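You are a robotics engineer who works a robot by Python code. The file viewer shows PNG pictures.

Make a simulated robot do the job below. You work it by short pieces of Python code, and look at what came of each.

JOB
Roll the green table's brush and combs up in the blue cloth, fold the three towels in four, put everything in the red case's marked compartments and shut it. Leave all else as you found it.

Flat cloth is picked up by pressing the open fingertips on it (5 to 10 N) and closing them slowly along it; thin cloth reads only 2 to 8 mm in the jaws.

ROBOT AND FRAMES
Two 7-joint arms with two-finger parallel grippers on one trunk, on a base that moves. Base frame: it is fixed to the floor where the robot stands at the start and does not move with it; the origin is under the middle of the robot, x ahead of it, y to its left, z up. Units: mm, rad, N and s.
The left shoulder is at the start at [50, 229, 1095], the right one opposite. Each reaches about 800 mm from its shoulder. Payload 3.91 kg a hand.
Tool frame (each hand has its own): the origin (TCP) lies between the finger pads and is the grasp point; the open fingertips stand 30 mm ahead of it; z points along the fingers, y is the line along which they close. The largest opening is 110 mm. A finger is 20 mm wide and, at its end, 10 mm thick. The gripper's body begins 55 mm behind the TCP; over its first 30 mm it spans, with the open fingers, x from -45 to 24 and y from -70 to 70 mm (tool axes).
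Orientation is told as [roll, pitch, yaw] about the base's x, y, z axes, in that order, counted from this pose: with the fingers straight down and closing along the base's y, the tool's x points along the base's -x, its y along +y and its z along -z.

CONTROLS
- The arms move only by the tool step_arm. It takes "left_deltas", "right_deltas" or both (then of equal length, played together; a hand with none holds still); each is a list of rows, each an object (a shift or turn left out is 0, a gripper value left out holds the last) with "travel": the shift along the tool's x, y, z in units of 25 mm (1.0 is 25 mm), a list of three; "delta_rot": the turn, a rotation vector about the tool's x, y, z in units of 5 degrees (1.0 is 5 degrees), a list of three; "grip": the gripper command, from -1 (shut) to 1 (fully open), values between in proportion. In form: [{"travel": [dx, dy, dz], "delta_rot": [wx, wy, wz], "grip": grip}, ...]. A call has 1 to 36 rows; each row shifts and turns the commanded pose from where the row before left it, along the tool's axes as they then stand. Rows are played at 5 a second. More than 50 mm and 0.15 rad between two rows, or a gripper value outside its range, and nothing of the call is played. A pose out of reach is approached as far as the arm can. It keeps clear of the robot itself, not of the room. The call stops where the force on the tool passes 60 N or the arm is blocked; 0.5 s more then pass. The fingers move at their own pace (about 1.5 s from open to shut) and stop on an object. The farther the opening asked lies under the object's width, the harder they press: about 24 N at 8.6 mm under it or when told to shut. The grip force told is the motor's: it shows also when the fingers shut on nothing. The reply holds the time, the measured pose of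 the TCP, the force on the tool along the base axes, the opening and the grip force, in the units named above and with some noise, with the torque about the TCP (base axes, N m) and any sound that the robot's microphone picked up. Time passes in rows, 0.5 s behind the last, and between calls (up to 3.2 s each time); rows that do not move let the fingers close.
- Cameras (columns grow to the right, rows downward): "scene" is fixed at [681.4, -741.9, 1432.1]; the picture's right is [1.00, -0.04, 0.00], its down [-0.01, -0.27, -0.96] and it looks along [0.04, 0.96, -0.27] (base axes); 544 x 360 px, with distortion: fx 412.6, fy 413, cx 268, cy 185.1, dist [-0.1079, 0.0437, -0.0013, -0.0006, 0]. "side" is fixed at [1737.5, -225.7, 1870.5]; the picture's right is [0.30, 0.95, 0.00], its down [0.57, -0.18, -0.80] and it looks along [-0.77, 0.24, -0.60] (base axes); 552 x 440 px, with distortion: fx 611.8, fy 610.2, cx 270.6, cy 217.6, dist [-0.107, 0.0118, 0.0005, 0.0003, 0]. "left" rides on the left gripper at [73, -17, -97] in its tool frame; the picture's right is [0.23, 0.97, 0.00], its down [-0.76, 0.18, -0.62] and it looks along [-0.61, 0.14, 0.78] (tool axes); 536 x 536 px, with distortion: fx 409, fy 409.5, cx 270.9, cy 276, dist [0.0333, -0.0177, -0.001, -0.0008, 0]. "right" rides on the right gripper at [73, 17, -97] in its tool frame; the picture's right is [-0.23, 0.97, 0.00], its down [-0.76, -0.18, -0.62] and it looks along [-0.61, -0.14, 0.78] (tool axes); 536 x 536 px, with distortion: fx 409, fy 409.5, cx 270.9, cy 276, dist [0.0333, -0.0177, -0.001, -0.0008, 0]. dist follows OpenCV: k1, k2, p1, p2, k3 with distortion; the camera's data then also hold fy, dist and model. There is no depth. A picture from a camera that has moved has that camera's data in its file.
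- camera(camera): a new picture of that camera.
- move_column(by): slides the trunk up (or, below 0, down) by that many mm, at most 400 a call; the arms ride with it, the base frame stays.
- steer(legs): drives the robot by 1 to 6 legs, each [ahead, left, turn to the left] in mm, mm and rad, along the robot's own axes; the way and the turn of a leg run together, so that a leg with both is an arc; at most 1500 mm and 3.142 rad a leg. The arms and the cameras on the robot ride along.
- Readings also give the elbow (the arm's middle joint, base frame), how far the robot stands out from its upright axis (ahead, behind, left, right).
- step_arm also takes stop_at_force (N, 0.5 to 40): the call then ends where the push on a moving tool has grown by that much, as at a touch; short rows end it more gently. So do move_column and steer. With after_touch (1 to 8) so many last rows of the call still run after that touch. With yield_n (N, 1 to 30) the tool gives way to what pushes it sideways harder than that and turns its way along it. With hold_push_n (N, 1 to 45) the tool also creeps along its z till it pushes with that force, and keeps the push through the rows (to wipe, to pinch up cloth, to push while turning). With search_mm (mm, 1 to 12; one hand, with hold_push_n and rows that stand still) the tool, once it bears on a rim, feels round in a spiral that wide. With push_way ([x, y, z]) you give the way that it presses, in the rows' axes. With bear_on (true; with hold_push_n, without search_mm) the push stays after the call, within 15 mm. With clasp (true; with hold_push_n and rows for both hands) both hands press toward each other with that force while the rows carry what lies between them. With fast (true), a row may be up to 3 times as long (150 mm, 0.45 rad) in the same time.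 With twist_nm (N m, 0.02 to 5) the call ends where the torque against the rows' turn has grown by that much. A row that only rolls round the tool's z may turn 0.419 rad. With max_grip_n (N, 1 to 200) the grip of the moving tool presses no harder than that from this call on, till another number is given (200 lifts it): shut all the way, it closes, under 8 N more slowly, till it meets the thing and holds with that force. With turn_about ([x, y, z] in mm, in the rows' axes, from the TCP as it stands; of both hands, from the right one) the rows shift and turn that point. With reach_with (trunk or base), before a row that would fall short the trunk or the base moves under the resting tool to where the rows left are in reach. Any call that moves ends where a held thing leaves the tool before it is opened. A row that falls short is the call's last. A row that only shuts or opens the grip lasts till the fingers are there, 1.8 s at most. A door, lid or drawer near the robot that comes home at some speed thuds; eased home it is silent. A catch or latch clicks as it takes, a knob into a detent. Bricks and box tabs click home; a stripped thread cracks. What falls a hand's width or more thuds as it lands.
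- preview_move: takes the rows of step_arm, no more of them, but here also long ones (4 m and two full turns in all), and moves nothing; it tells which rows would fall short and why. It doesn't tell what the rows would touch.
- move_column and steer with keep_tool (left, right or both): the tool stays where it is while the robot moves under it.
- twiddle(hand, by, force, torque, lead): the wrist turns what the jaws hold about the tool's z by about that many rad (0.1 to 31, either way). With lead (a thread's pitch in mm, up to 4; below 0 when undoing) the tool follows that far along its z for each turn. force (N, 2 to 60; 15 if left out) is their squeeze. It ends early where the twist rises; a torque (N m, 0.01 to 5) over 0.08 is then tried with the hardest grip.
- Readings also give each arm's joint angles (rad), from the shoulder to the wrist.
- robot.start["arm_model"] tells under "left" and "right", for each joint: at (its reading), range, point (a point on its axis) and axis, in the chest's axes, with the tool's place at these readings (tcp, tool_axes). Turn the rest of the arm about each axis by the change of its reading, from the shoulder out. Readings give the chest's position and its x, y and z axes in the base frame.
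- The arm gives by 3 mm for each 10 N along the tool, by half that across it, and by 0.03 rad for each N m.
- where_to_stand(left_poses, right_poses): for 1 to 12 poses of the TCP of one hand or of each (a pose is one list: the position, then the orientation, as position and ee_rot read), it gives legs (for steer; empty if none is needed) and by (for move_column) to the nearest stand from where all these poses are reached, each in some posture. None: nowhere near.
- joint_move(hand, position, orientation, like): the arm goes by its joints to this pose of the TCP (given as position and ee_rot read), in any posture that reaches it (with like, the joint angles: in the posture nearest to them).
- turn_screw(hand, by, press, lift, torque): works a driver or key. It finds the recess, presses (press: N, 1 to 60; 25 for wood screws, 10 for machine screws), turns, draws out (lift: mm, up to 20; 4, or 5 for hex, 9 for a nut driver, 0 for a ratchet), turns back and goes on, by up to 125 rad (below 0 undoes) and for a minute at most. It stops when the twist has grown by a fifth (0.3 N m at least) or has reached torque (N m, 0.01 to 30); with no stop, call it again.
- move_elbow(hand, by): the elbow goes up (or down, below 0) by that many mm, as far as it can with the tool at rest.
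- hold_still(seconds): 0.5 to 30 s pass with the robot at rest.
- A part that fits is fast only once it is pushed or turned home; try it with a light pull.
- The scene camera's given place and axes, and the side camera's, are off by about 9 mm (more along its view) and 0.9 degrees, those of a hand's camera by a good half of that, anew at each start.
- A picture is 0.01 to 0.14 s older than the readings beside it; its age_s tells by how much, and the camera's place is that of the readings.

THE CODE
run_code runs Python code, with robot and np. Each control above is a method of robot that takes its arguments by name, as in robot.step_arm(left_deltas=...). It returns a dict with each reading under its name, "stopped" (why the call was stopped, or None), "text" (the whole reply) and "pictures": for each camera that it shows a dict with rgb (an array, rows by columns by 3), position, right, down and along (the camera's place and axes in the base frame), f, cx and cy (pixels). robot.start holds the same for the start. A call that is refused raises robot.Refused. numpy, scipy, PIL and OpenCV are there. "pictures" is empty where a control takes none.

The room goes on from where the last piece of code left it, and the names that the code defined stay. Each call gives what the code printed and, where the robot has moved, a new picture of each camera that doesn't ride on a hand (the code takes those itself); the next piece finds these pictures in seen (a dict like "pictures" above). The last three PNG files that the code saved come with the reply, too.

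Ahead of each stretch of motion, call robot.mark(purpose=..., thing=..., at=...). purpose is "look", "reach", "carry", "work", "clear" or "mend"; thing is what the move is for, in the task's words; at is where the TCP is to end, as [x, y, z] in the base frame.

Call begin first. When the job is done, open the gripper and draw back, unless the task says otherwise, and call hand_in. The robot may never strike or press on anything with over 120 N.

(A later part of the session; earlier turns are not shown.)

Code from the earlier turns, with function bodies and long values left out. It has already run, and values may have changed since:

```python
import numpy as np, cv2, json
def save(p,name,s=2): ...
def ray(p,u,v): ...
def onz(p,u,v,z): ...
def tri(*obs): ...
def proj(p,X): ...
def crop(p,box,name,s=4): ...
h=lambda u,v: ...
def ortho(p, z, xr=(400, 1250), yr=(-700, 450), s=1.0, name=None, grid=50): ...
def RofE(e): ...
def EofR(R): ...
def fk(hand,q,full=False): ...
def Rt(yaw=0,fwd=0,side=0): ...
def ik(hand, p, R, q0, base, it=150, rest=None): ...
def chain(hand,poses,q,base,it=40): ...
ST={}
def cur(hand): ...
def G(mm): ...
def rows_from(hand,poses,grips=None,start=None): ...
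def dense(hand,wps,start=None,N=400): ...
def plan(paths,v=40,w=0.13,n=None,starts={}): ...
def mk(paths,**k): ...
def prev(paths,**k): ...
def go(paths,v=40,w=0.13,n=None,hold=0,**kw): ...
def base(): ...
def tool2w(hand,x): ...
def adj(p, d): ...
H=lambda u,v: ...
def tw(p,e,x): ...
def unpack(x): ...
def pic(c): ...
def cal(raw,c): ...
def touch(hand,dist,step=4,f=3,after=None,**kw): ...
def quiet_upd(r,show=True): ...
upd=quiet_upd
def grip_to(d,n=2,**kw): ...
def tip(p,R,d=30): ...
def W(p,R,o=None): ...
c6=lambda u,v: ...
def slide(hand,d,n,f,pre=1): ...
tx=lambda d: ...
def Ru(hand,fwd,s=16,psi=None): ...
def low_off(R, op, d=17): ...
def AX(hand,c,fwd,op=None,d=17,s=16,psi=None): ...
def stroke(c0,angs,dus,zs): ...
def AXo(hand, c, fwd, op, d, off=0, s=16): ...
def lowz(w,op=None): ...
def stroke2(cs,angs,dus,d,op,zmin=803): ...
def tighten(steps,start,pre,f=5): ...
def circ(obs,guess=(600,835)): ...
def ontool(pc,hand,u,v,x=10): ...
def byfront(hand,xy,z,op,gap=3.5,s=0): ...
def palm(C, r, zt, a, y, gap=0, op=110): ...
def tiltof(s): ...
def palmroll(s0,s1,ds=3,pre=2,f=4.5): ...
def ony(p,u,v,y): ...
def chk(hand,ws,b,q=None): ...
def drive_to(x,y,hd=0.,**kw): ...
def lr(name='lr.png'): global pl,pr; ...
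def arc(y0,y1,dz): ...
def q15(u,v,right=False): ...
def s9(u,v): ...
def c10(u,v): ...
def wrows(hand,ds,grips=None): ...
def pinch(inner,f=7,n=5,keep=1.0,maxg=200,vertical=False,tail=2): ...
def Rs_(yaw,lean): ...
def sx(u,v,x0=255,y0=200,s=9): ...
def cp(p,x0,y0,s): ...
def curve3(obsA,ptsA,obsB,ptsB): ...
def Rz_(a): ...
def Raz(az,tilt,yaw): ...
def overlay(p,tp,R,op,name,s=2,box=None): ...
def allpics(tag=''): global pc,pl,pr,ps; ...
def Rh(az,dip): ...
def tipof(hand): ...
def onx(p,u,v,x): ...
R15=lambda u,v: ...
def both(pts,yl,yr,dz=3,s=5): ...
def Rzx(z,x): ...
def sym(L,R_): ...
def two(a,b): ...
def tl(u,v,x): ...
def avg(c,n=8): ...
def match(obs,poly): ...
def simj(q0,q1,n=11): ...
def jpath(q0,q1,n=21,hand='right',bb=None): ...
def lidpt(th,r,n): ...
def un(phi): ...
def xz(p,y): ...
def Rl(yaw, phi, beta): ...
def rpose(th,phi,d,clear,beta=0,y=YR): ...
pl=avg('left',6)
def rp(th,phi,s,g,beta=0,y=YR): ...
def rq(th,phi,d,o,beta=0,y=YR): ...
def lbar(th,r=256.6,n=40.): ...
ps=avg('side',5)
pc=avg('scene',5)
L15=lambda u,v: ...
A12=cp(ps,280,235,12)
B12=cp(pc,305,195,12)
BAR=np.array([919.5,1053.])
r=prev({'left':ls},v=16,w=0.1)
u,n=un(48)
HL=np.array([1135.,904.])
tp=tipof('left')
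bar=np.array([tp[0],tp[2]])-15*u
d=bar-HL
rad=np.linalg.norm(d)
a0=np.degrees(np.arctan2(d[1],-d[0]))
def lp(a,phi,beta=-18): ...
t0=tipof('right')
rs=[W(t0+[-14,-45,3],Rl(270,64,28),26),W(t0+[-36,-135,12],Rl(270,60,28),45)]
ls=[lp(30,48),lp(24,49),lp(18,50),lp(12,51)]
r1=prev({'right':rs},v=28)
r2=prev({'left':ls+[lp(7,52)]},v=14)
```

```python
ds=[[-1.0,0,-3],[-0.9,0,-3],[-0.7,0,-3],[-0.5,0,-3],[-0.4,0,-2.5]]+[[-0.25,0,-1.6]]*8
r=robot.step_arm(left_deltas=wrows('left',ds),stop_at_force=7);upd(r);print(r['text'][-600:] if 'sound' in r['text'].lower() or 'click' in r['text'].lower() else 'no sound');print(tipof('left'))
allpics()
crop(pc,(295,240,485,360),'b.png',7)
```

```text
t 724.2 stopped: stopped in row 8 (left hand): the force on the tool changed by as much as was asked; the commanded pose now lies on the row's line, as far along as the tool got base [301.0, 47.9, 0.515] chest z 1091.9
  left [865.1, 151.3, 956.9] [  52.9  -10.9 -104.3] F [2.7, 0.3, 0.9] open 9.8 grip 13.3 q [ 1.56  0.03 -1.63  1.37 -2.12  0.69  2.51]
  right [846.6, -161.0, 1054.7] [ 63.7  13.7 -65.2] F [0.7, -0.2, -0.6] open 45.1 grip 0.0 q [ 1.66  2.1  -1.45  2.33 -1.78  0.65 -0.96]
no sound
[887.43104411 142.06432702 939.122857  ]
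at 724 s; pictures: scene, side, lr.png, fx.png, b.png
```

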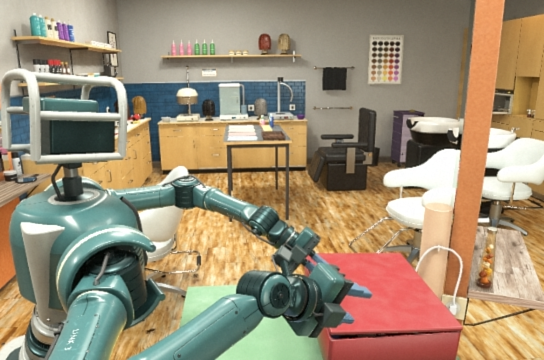

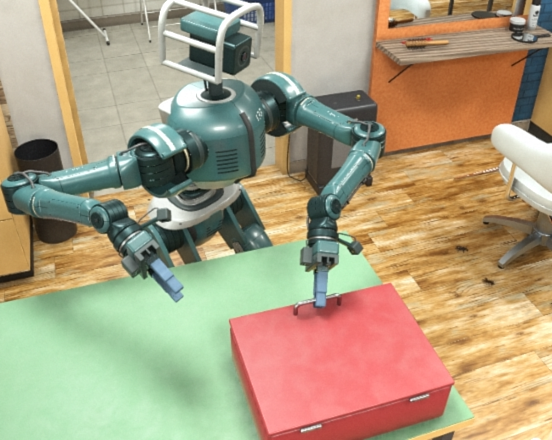

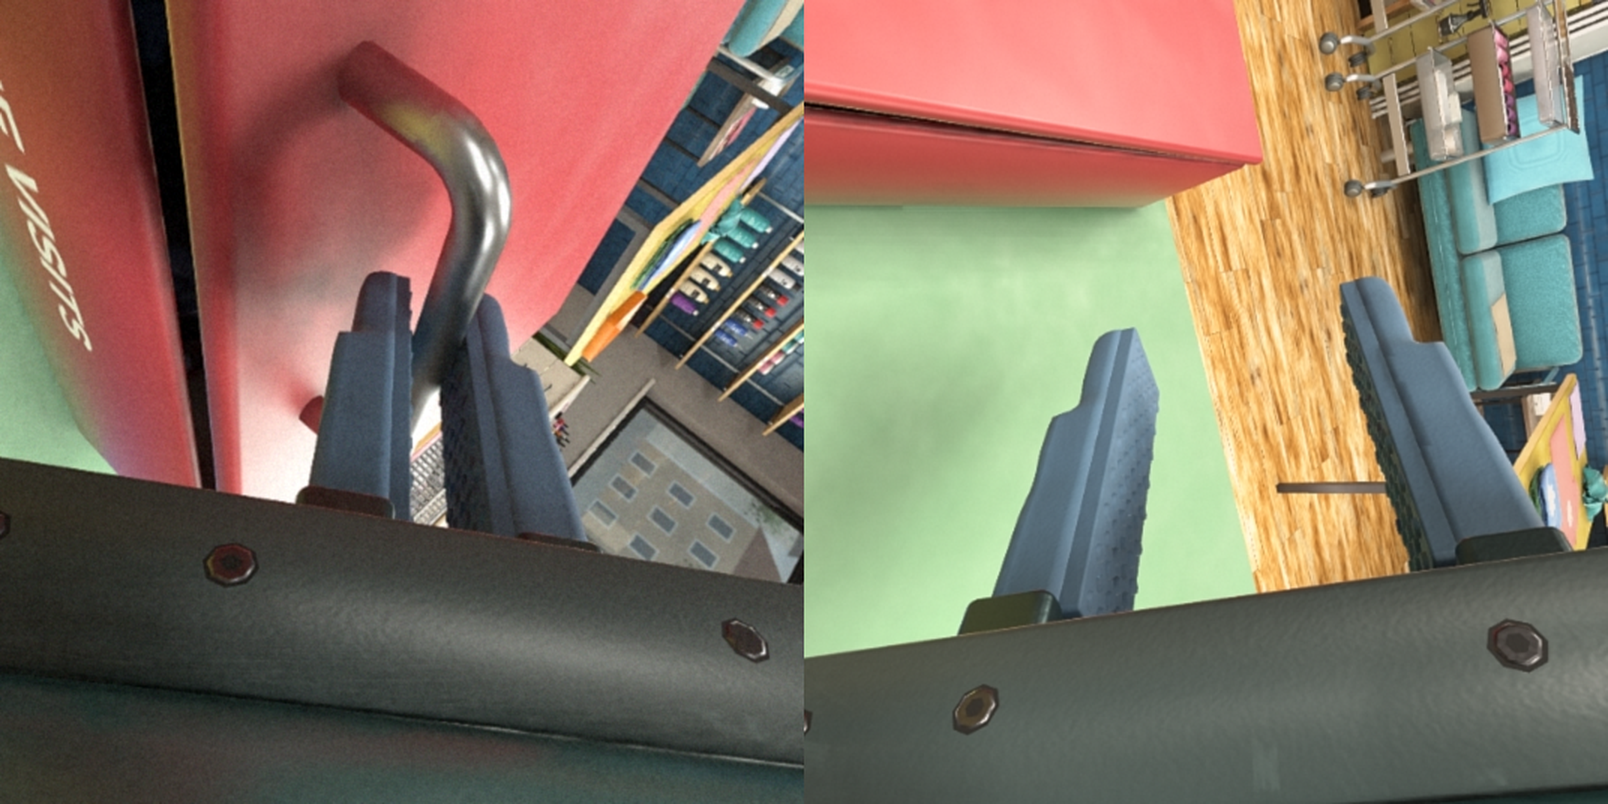

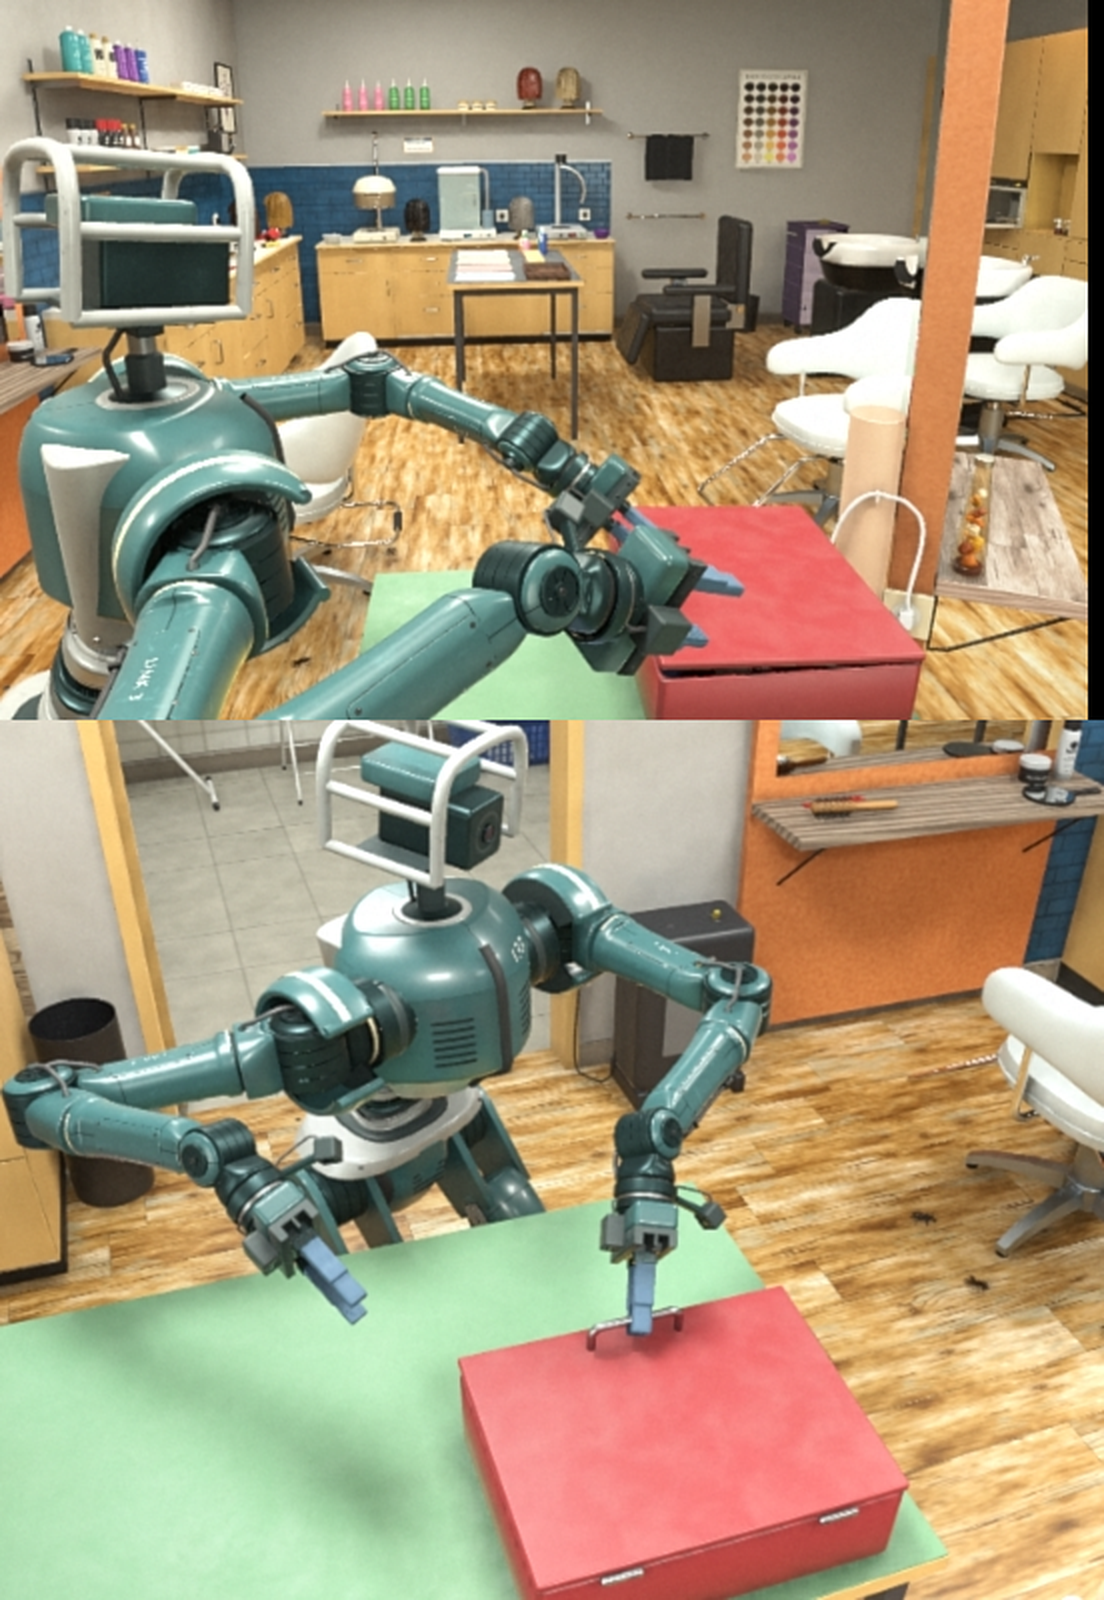

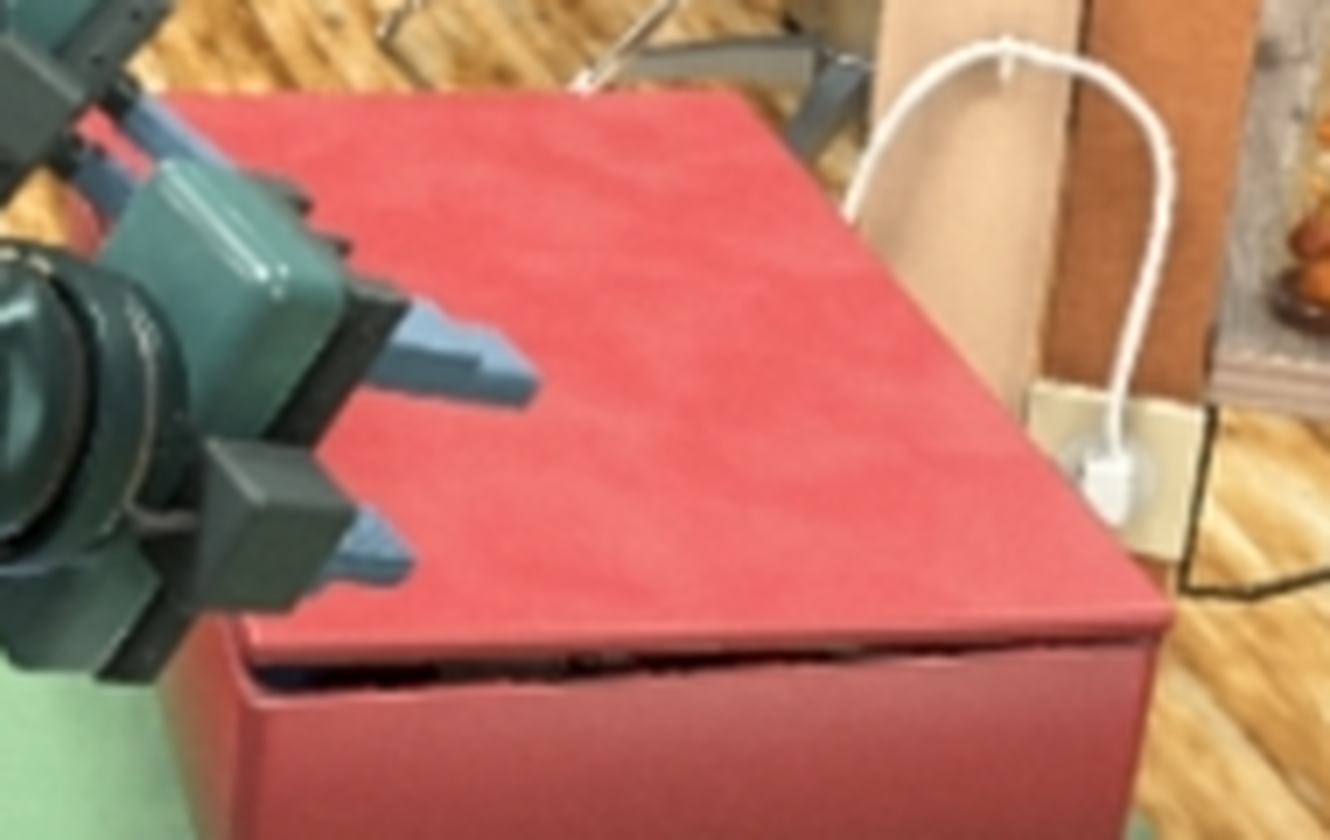

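```python
print('grey loop',ony(pc,367.1,287.1,197),'grey fold',ony(pc,403.3,313.3,70),ony(pc,403.3,313.3,50))
print(r['text'][-500:])
ds=[[0,0,-2.0]]*16
r=robot.step_arm(left_deltas=wrows('left',ds),stop_at_force=18,max_grip_n=200);upd(r);print(r['text'][-500:]);print(tipof('left'))
allpics()
crop(pc,(295,240,485,360),'b.png',7)
```

```text
grey loop [996. 197. 875.] grey fold [1049.   70.  873.] [1040.   50.  887.]
, -438.1, 1081.9]
left joints allow a turn about the tool's z of: [6.283, -1.222]
trunk travel left (down, up): [-312.0, 191.0]
robot x, y, heading: [301.0, 47.9, 0.515]
stands out: [570.0, 300.0, 300.0, 560.0]
chest position: [299.3, 45.9, 1091.9]
chest axes: [[0.8687, 0.4953, 0.0002], [-0.4953, 0.8687, 0.0001], [-0.0001, -0.0002, 1.0]]
stopped in row 8 (left hand): the force on the tool changed by as much as was asked; the commanded pose now lies on the row's line, as far along as the tool got
t 727.2 stopped: stopped in row 12 (left hand): the force on the tool changed by as much as was asked; the commanded pose now lies on the row's line, as far along as the tool got base [301.0, 47.9, 0.515] chest z 1091.8
  left [863.5, 151.0, 947.0] [  53.   -11.  -104.4] F [-1.0, 1.2, 1.2] open 9.8 grip 24.2 q [ 1.53  0.04 -1.63  1.37 -2.15  0.69  2.52]
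  right [846.3, -160.9, 1055.2] [ 63.7  13.7 -65.2] F [0.5, -0.3, -0.4] open 45.1 grip 0.0 q [ 1.66  2.1  -1.45  2.33 -1.77  0.65 -0.97]
  extra {'heard': 'click'}
081.9]
left joints allow a turn about the tool's z of: [6.283, -1.222]
trunk travel left (down, up): [-312.0, 191.0]
robot x, y, heading: [301.0, 47.9, 0.515]
stands out: [570.0, 300.0, 300.0, 560.0]
chest position: [299.0, 46.0, 1091.8]
chest axes: [[0.8687, 0.4953, 0.0005], [-0.4953, 0.8687, -0.0003], [-0.0005, 0.0, 1.0]]
heard: click
stopped in row 12 (left hand): the force on the tool changed by as much as was asked; the commanded pose now lies on the row's line, as far along as the tool got
[885.8502555  141.7074311  929.27673161]
at 727 s; pictures: scene, side, lr.png, fx.png, b.png
```

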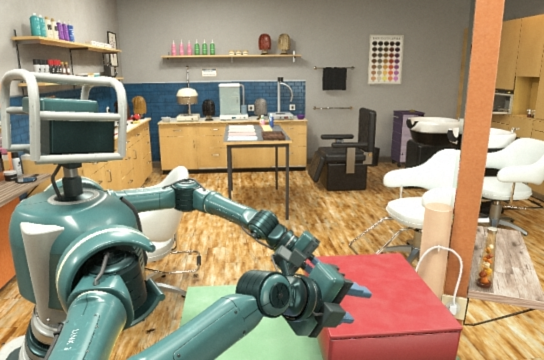

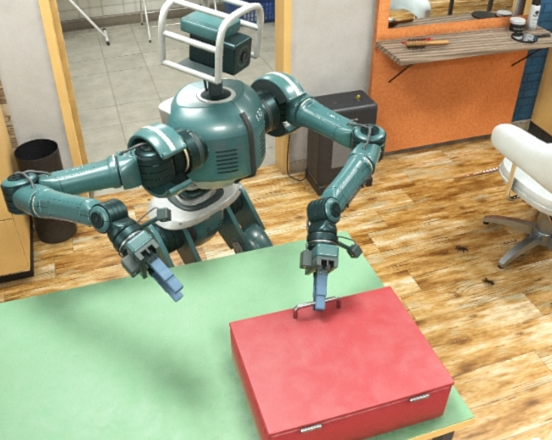

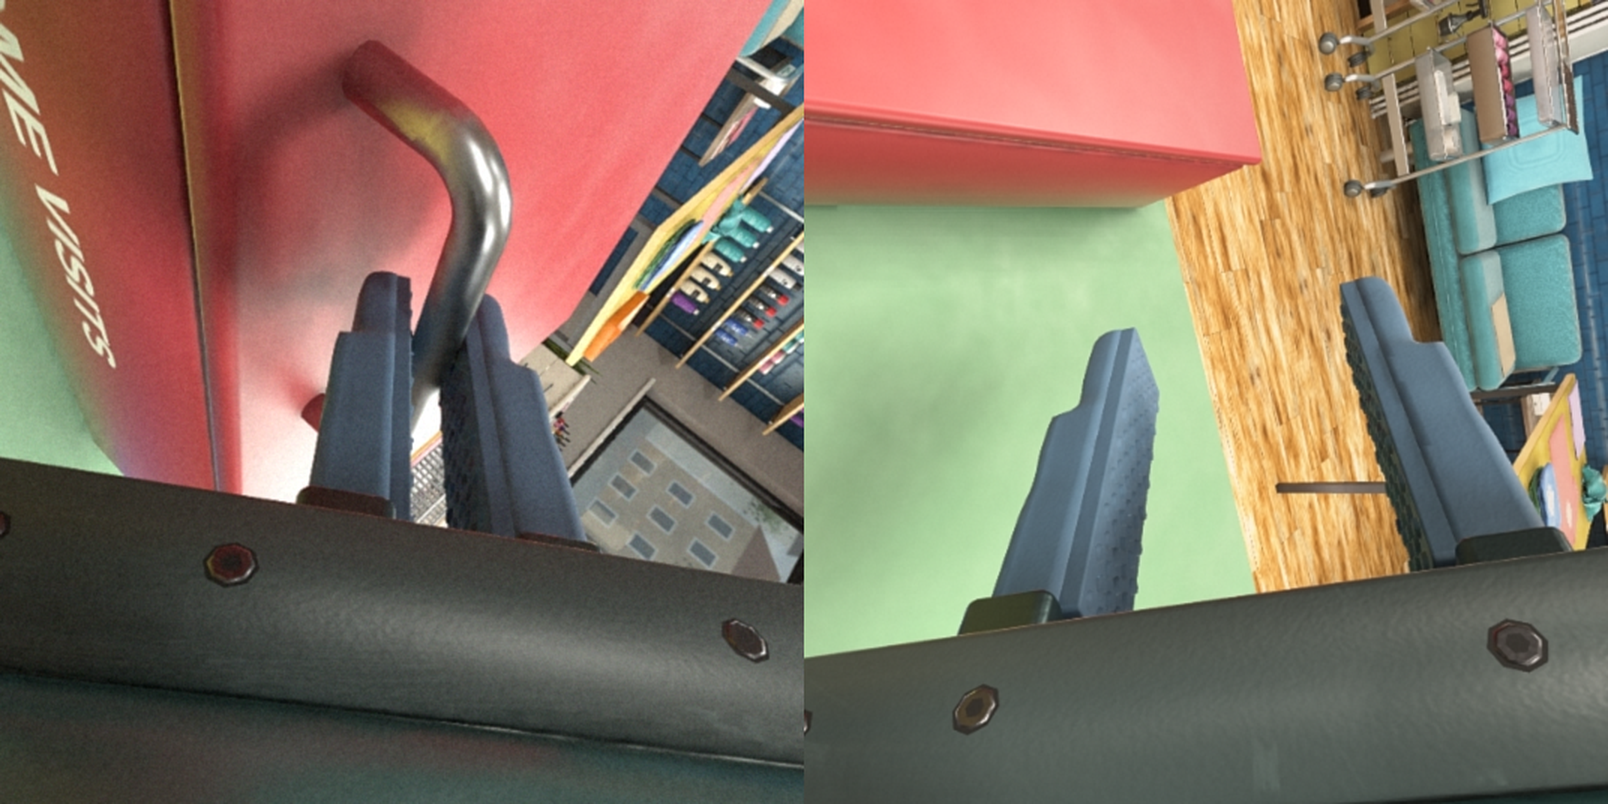

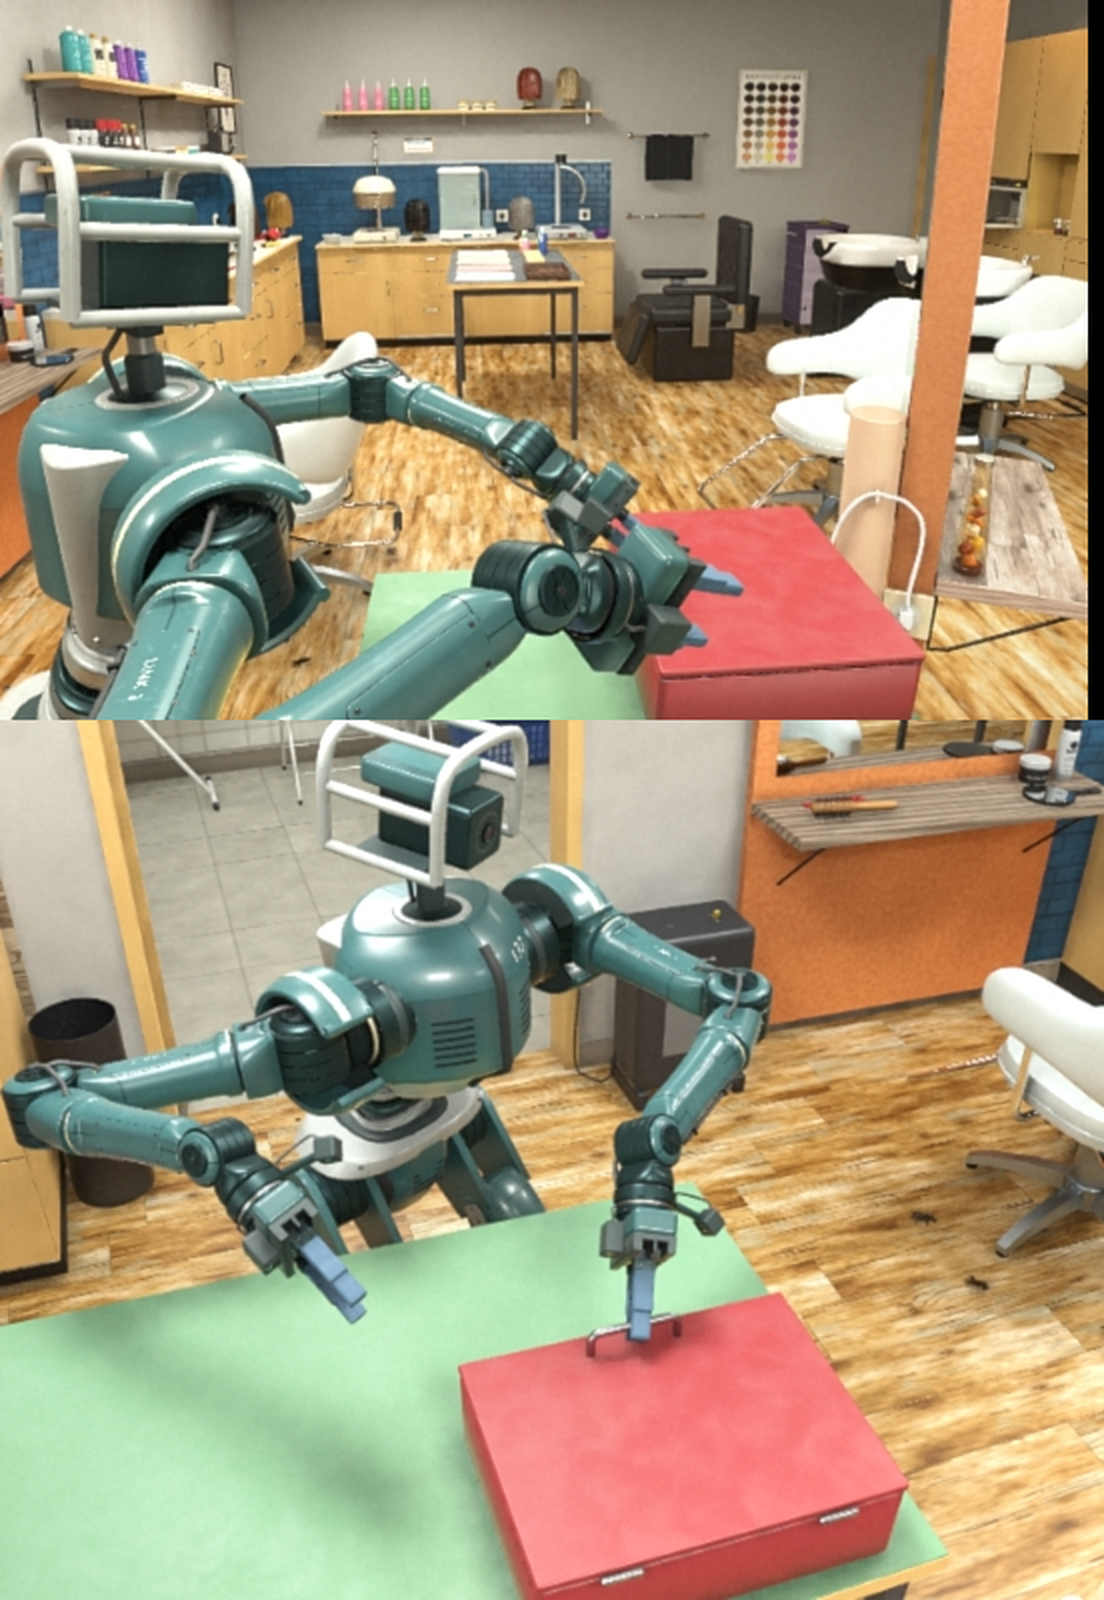

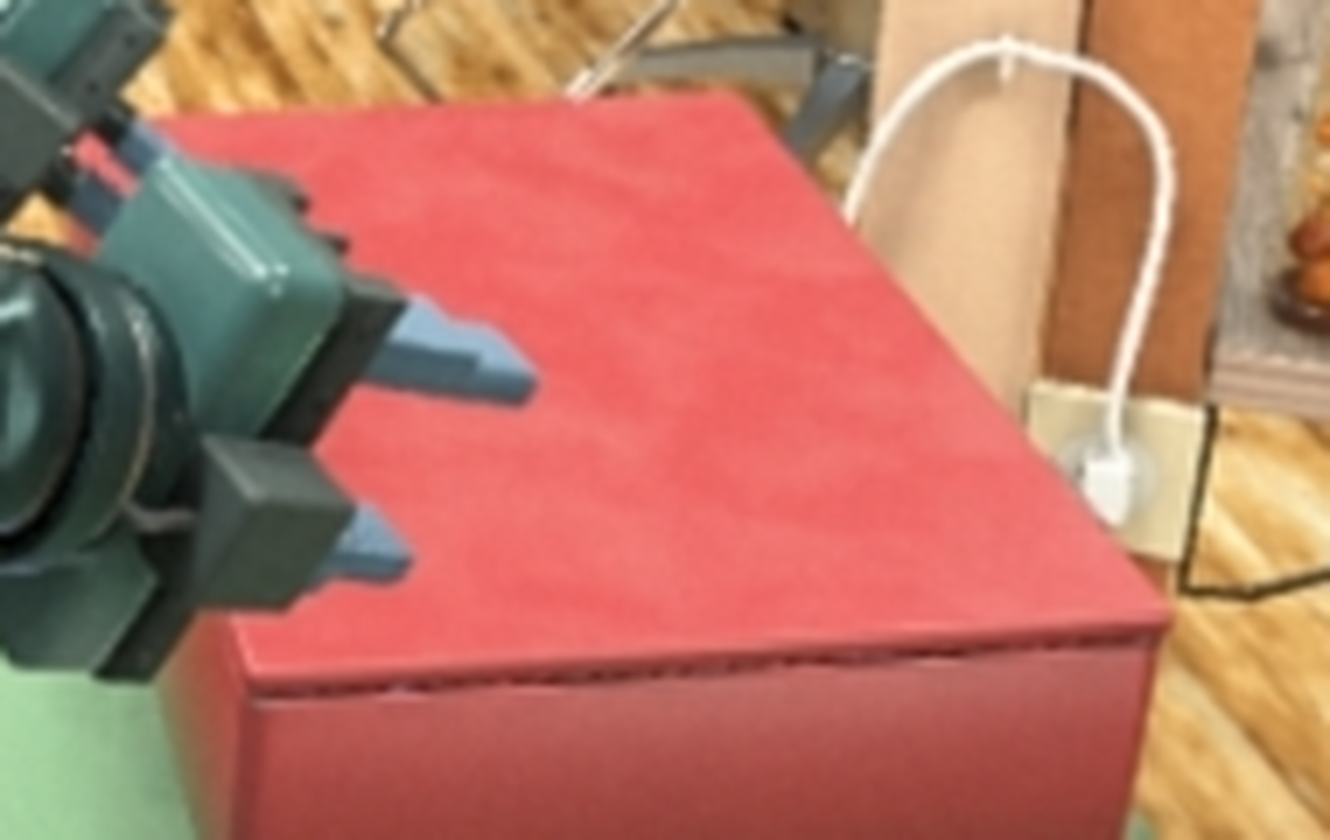

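```python
z0=tipof('left')[2];p_before=pl
robot.mark(purpose='work',thing="red case's lid",at=[float(v) for v in cur('left')[0]+[0,0,2]])
r=robot.step_arm(left_deltas=wrows('left',[[0.3,0,1.5]]*4)+[{},{}]);upd(r);print(tipof('left')[2]-z0)
allpics()
crop(pc,(295,240,485,360),'b.png',7)
```

```text
t 728.4 stopped: None base [301.0, 47.9, 0.515] chest z 1091.9
  left [864.4, 151.4, 947.2] [  51.9  -11.2 -104.1] F [-2.5, 0.4, -3.2] open 9.8 grip 24.1 q [ 1.54  0.03 -1.63  1.36 -2.11  0.7   2.49]
  right [847.0, -160.8, 1054.9] [ 63.6  13.7 -65.2] F [0.7, -0.4, -0.5] open 45.1 grip 0.2 q [ 1.66  2.1  -1.45  2.33 -1.77  0.65 -0.96]
  extra {'left_mean force': [-2.5, 0.31, -2.69], 'right_mean force': [0.66, -0.33, -0.53]}
-0.22935175825841725
at 728 s; pictures: scene, side, lr.png, fx.png, b.png
```

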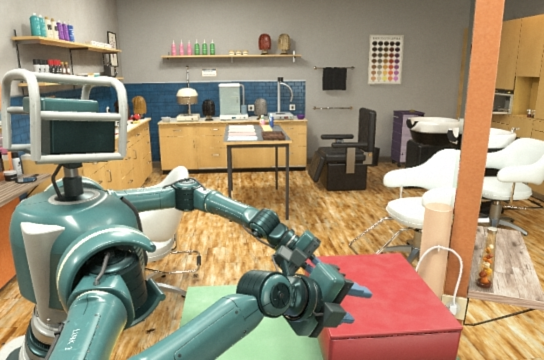

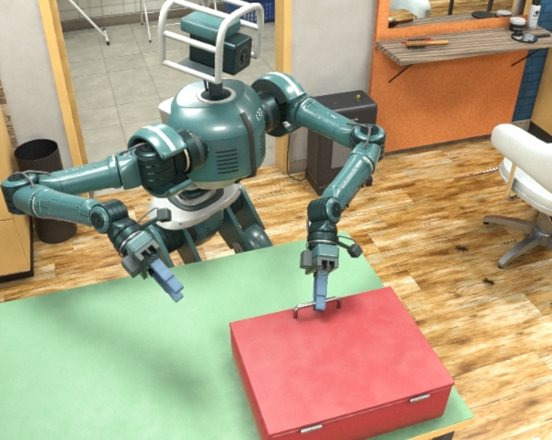

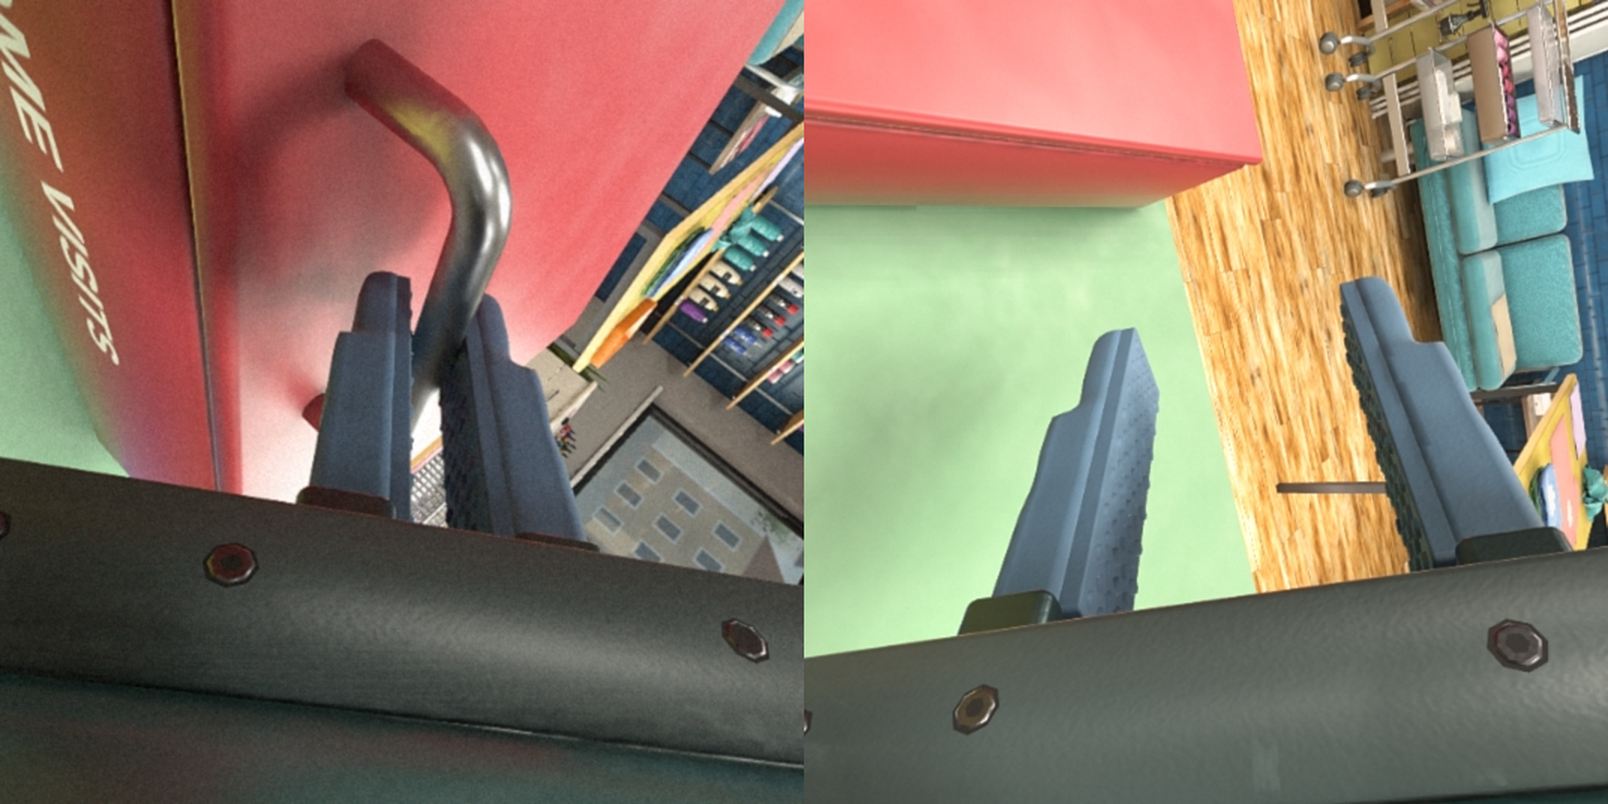

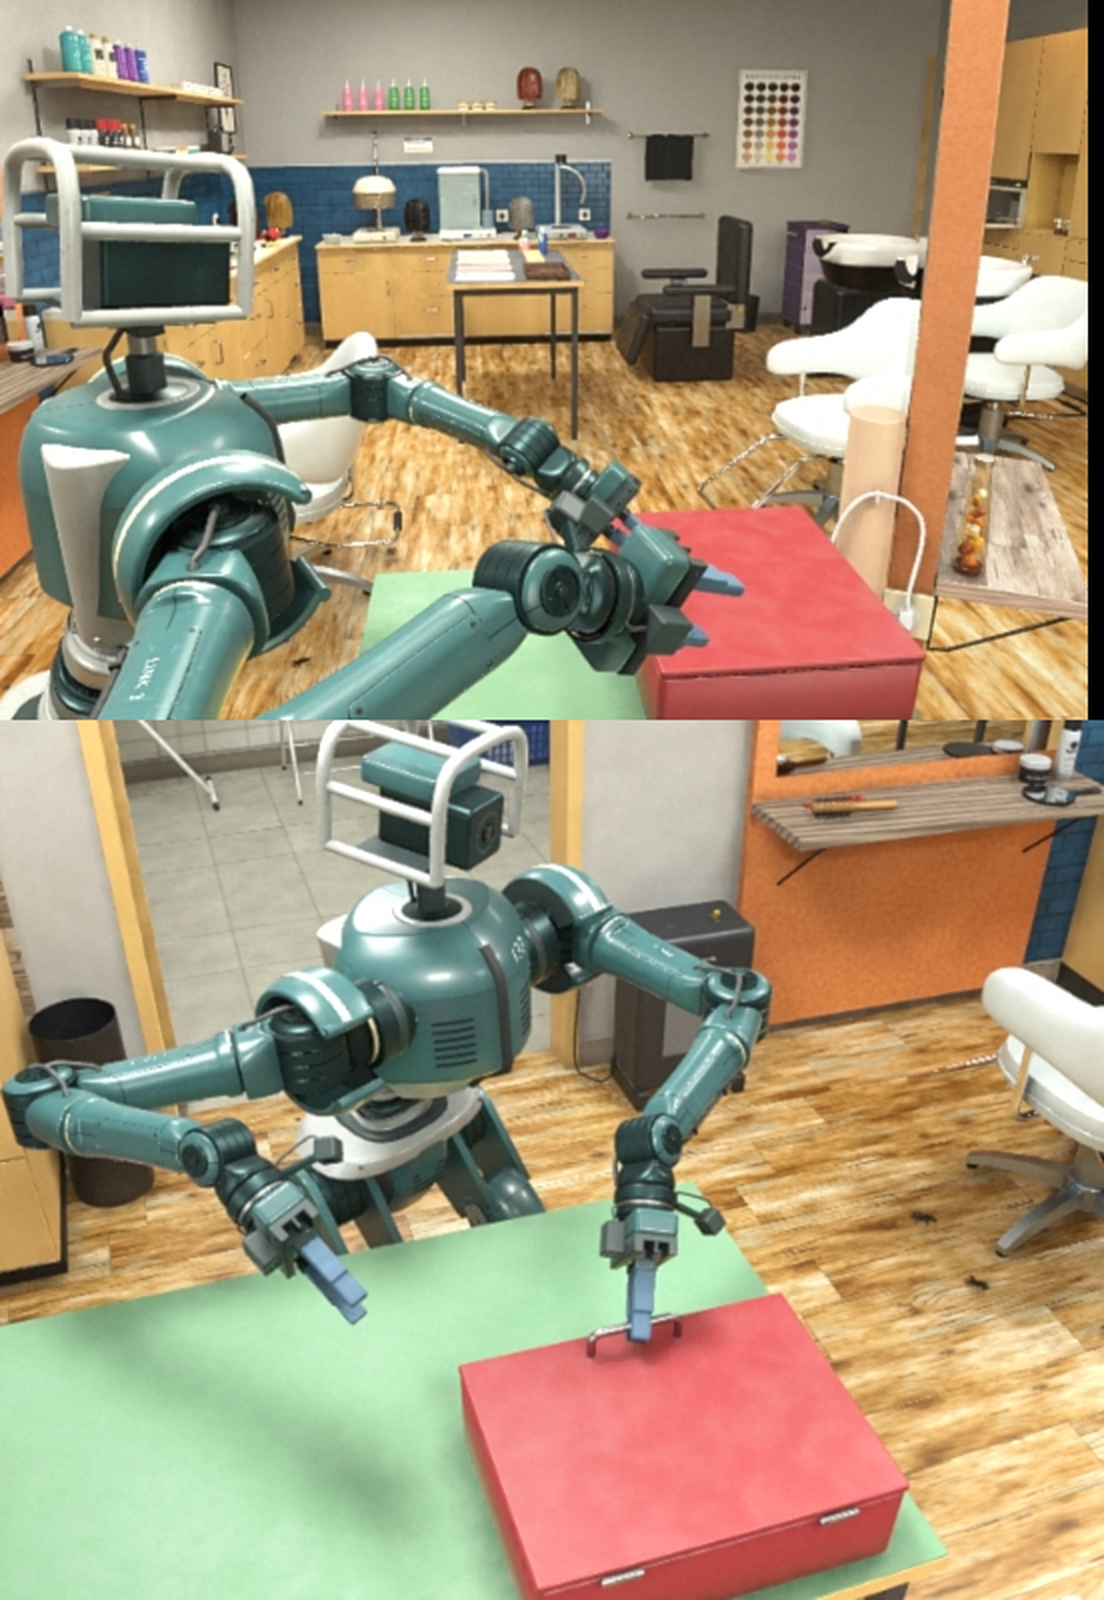

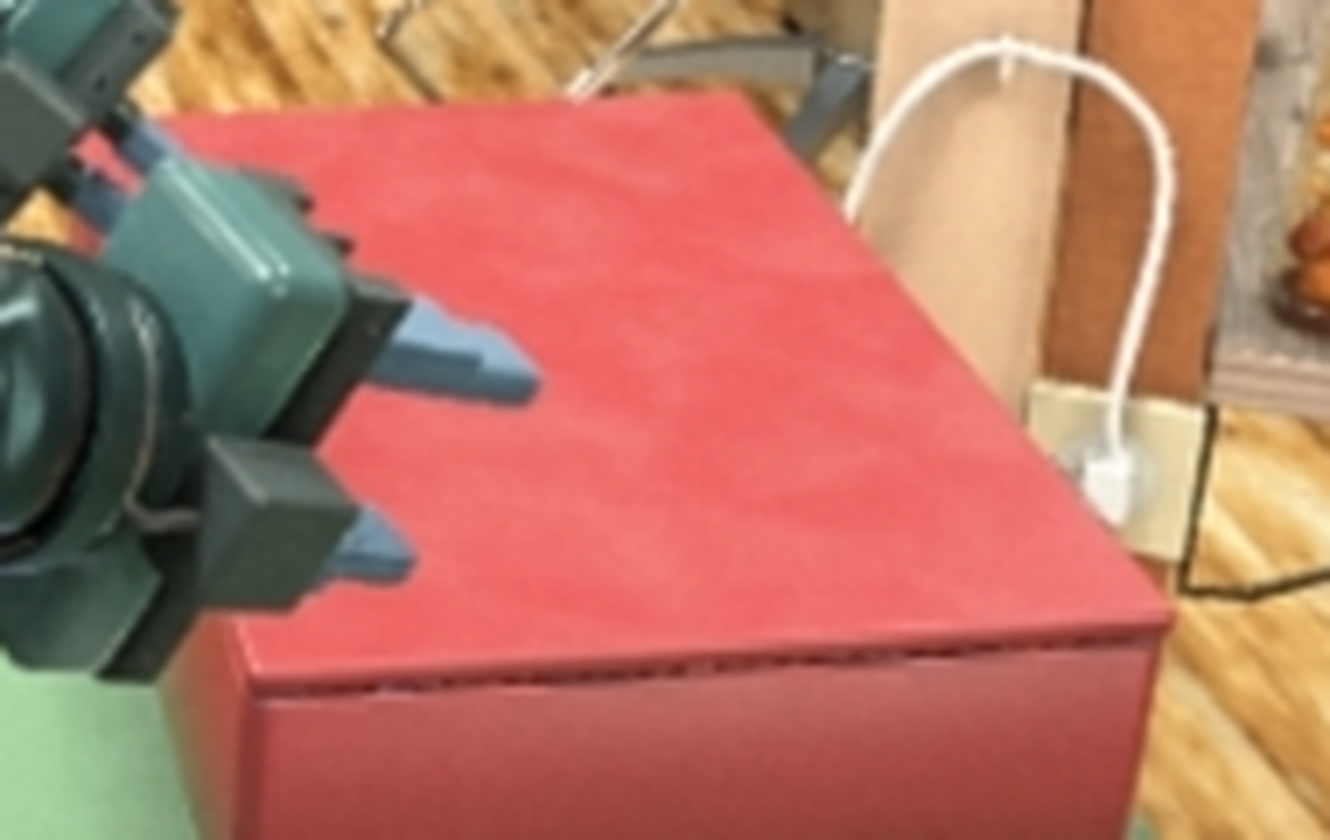

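```python
t0=tipof('left');R=cur('left')[1]
ls=[W(t0-R[:,2]*40,R,20),W(t0-R[:,2]*100+[0,25,10],Rl(270,46,-18),60),W((775,260,1030),Rl(270,40,-15),80)]
robot.mark(purpose='clear',thing="red case's lid handle",at=[float(v) for v in ls[-1][0]])
r=robot.step_arm(left_deltas=wrows('left',[[-1.5,0,-1.0],[0,0,0],[0,0,0]],[20,20,20]));upd(r)
r=prev({'left':ls},v=26)
if 'every row' in r['text'] and ST['left_opening']>16: go({'left':ls},v=26)
allpics()
crop(pc,(295,240,485,360),'b.png',7)
```

```text
t 729.1 stopped: None base [301.0, 47.9, 0.515] chest z 1092.0
  left [865.5, 151.7, 950.8] [  52.4  -11.5 -104.2] F [1.4, 1.1, -2.1] open 19.6 grip 0.0 q [ 1.54  0.03 -1.62  1.36 -2.12  0.7   2.5 ]
  right [846.8, -161.0, 1054.3] [ 63.7  13.7 -65.2] F [0.5, -0.4, -0.4] open 45.1 grip 0.1 q [ 1.66  2.1  -1.45  2.33 -1.78  0.65 -0.96]
  extra {'left_mean force': [1.45, 1.23, -1.93], 'right_mean force': [0.66, -0.32, -0.53]}
9 rows: every row is in reach
t 731.4 stopped: None base [301.0, 47.9, 0.515] chest z 1091.7
  left [754.9, 266.7, 1051.9] [ 41.2 -11.4 -99.7] F [1.3, 0.6, -1.5] open 79.8 grip 0.1 q [ 1.77  0.46 -1.49  1.75 -1.68  1.02  2.34]
  right [846.8, -161.2, 1054.3] [ 63.7  13.7 -65.2] F [0.7, -0.2, -0.5] open 45.1 grip 0.1 q [ 1.66  2.1  -1.44  2.33 -1.77  0.65 -0.96]
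  miss left [-1.5 -1.1 -0.3]
at 731 s; pictures: scene, side, lr.png, fx.png, b.png
```

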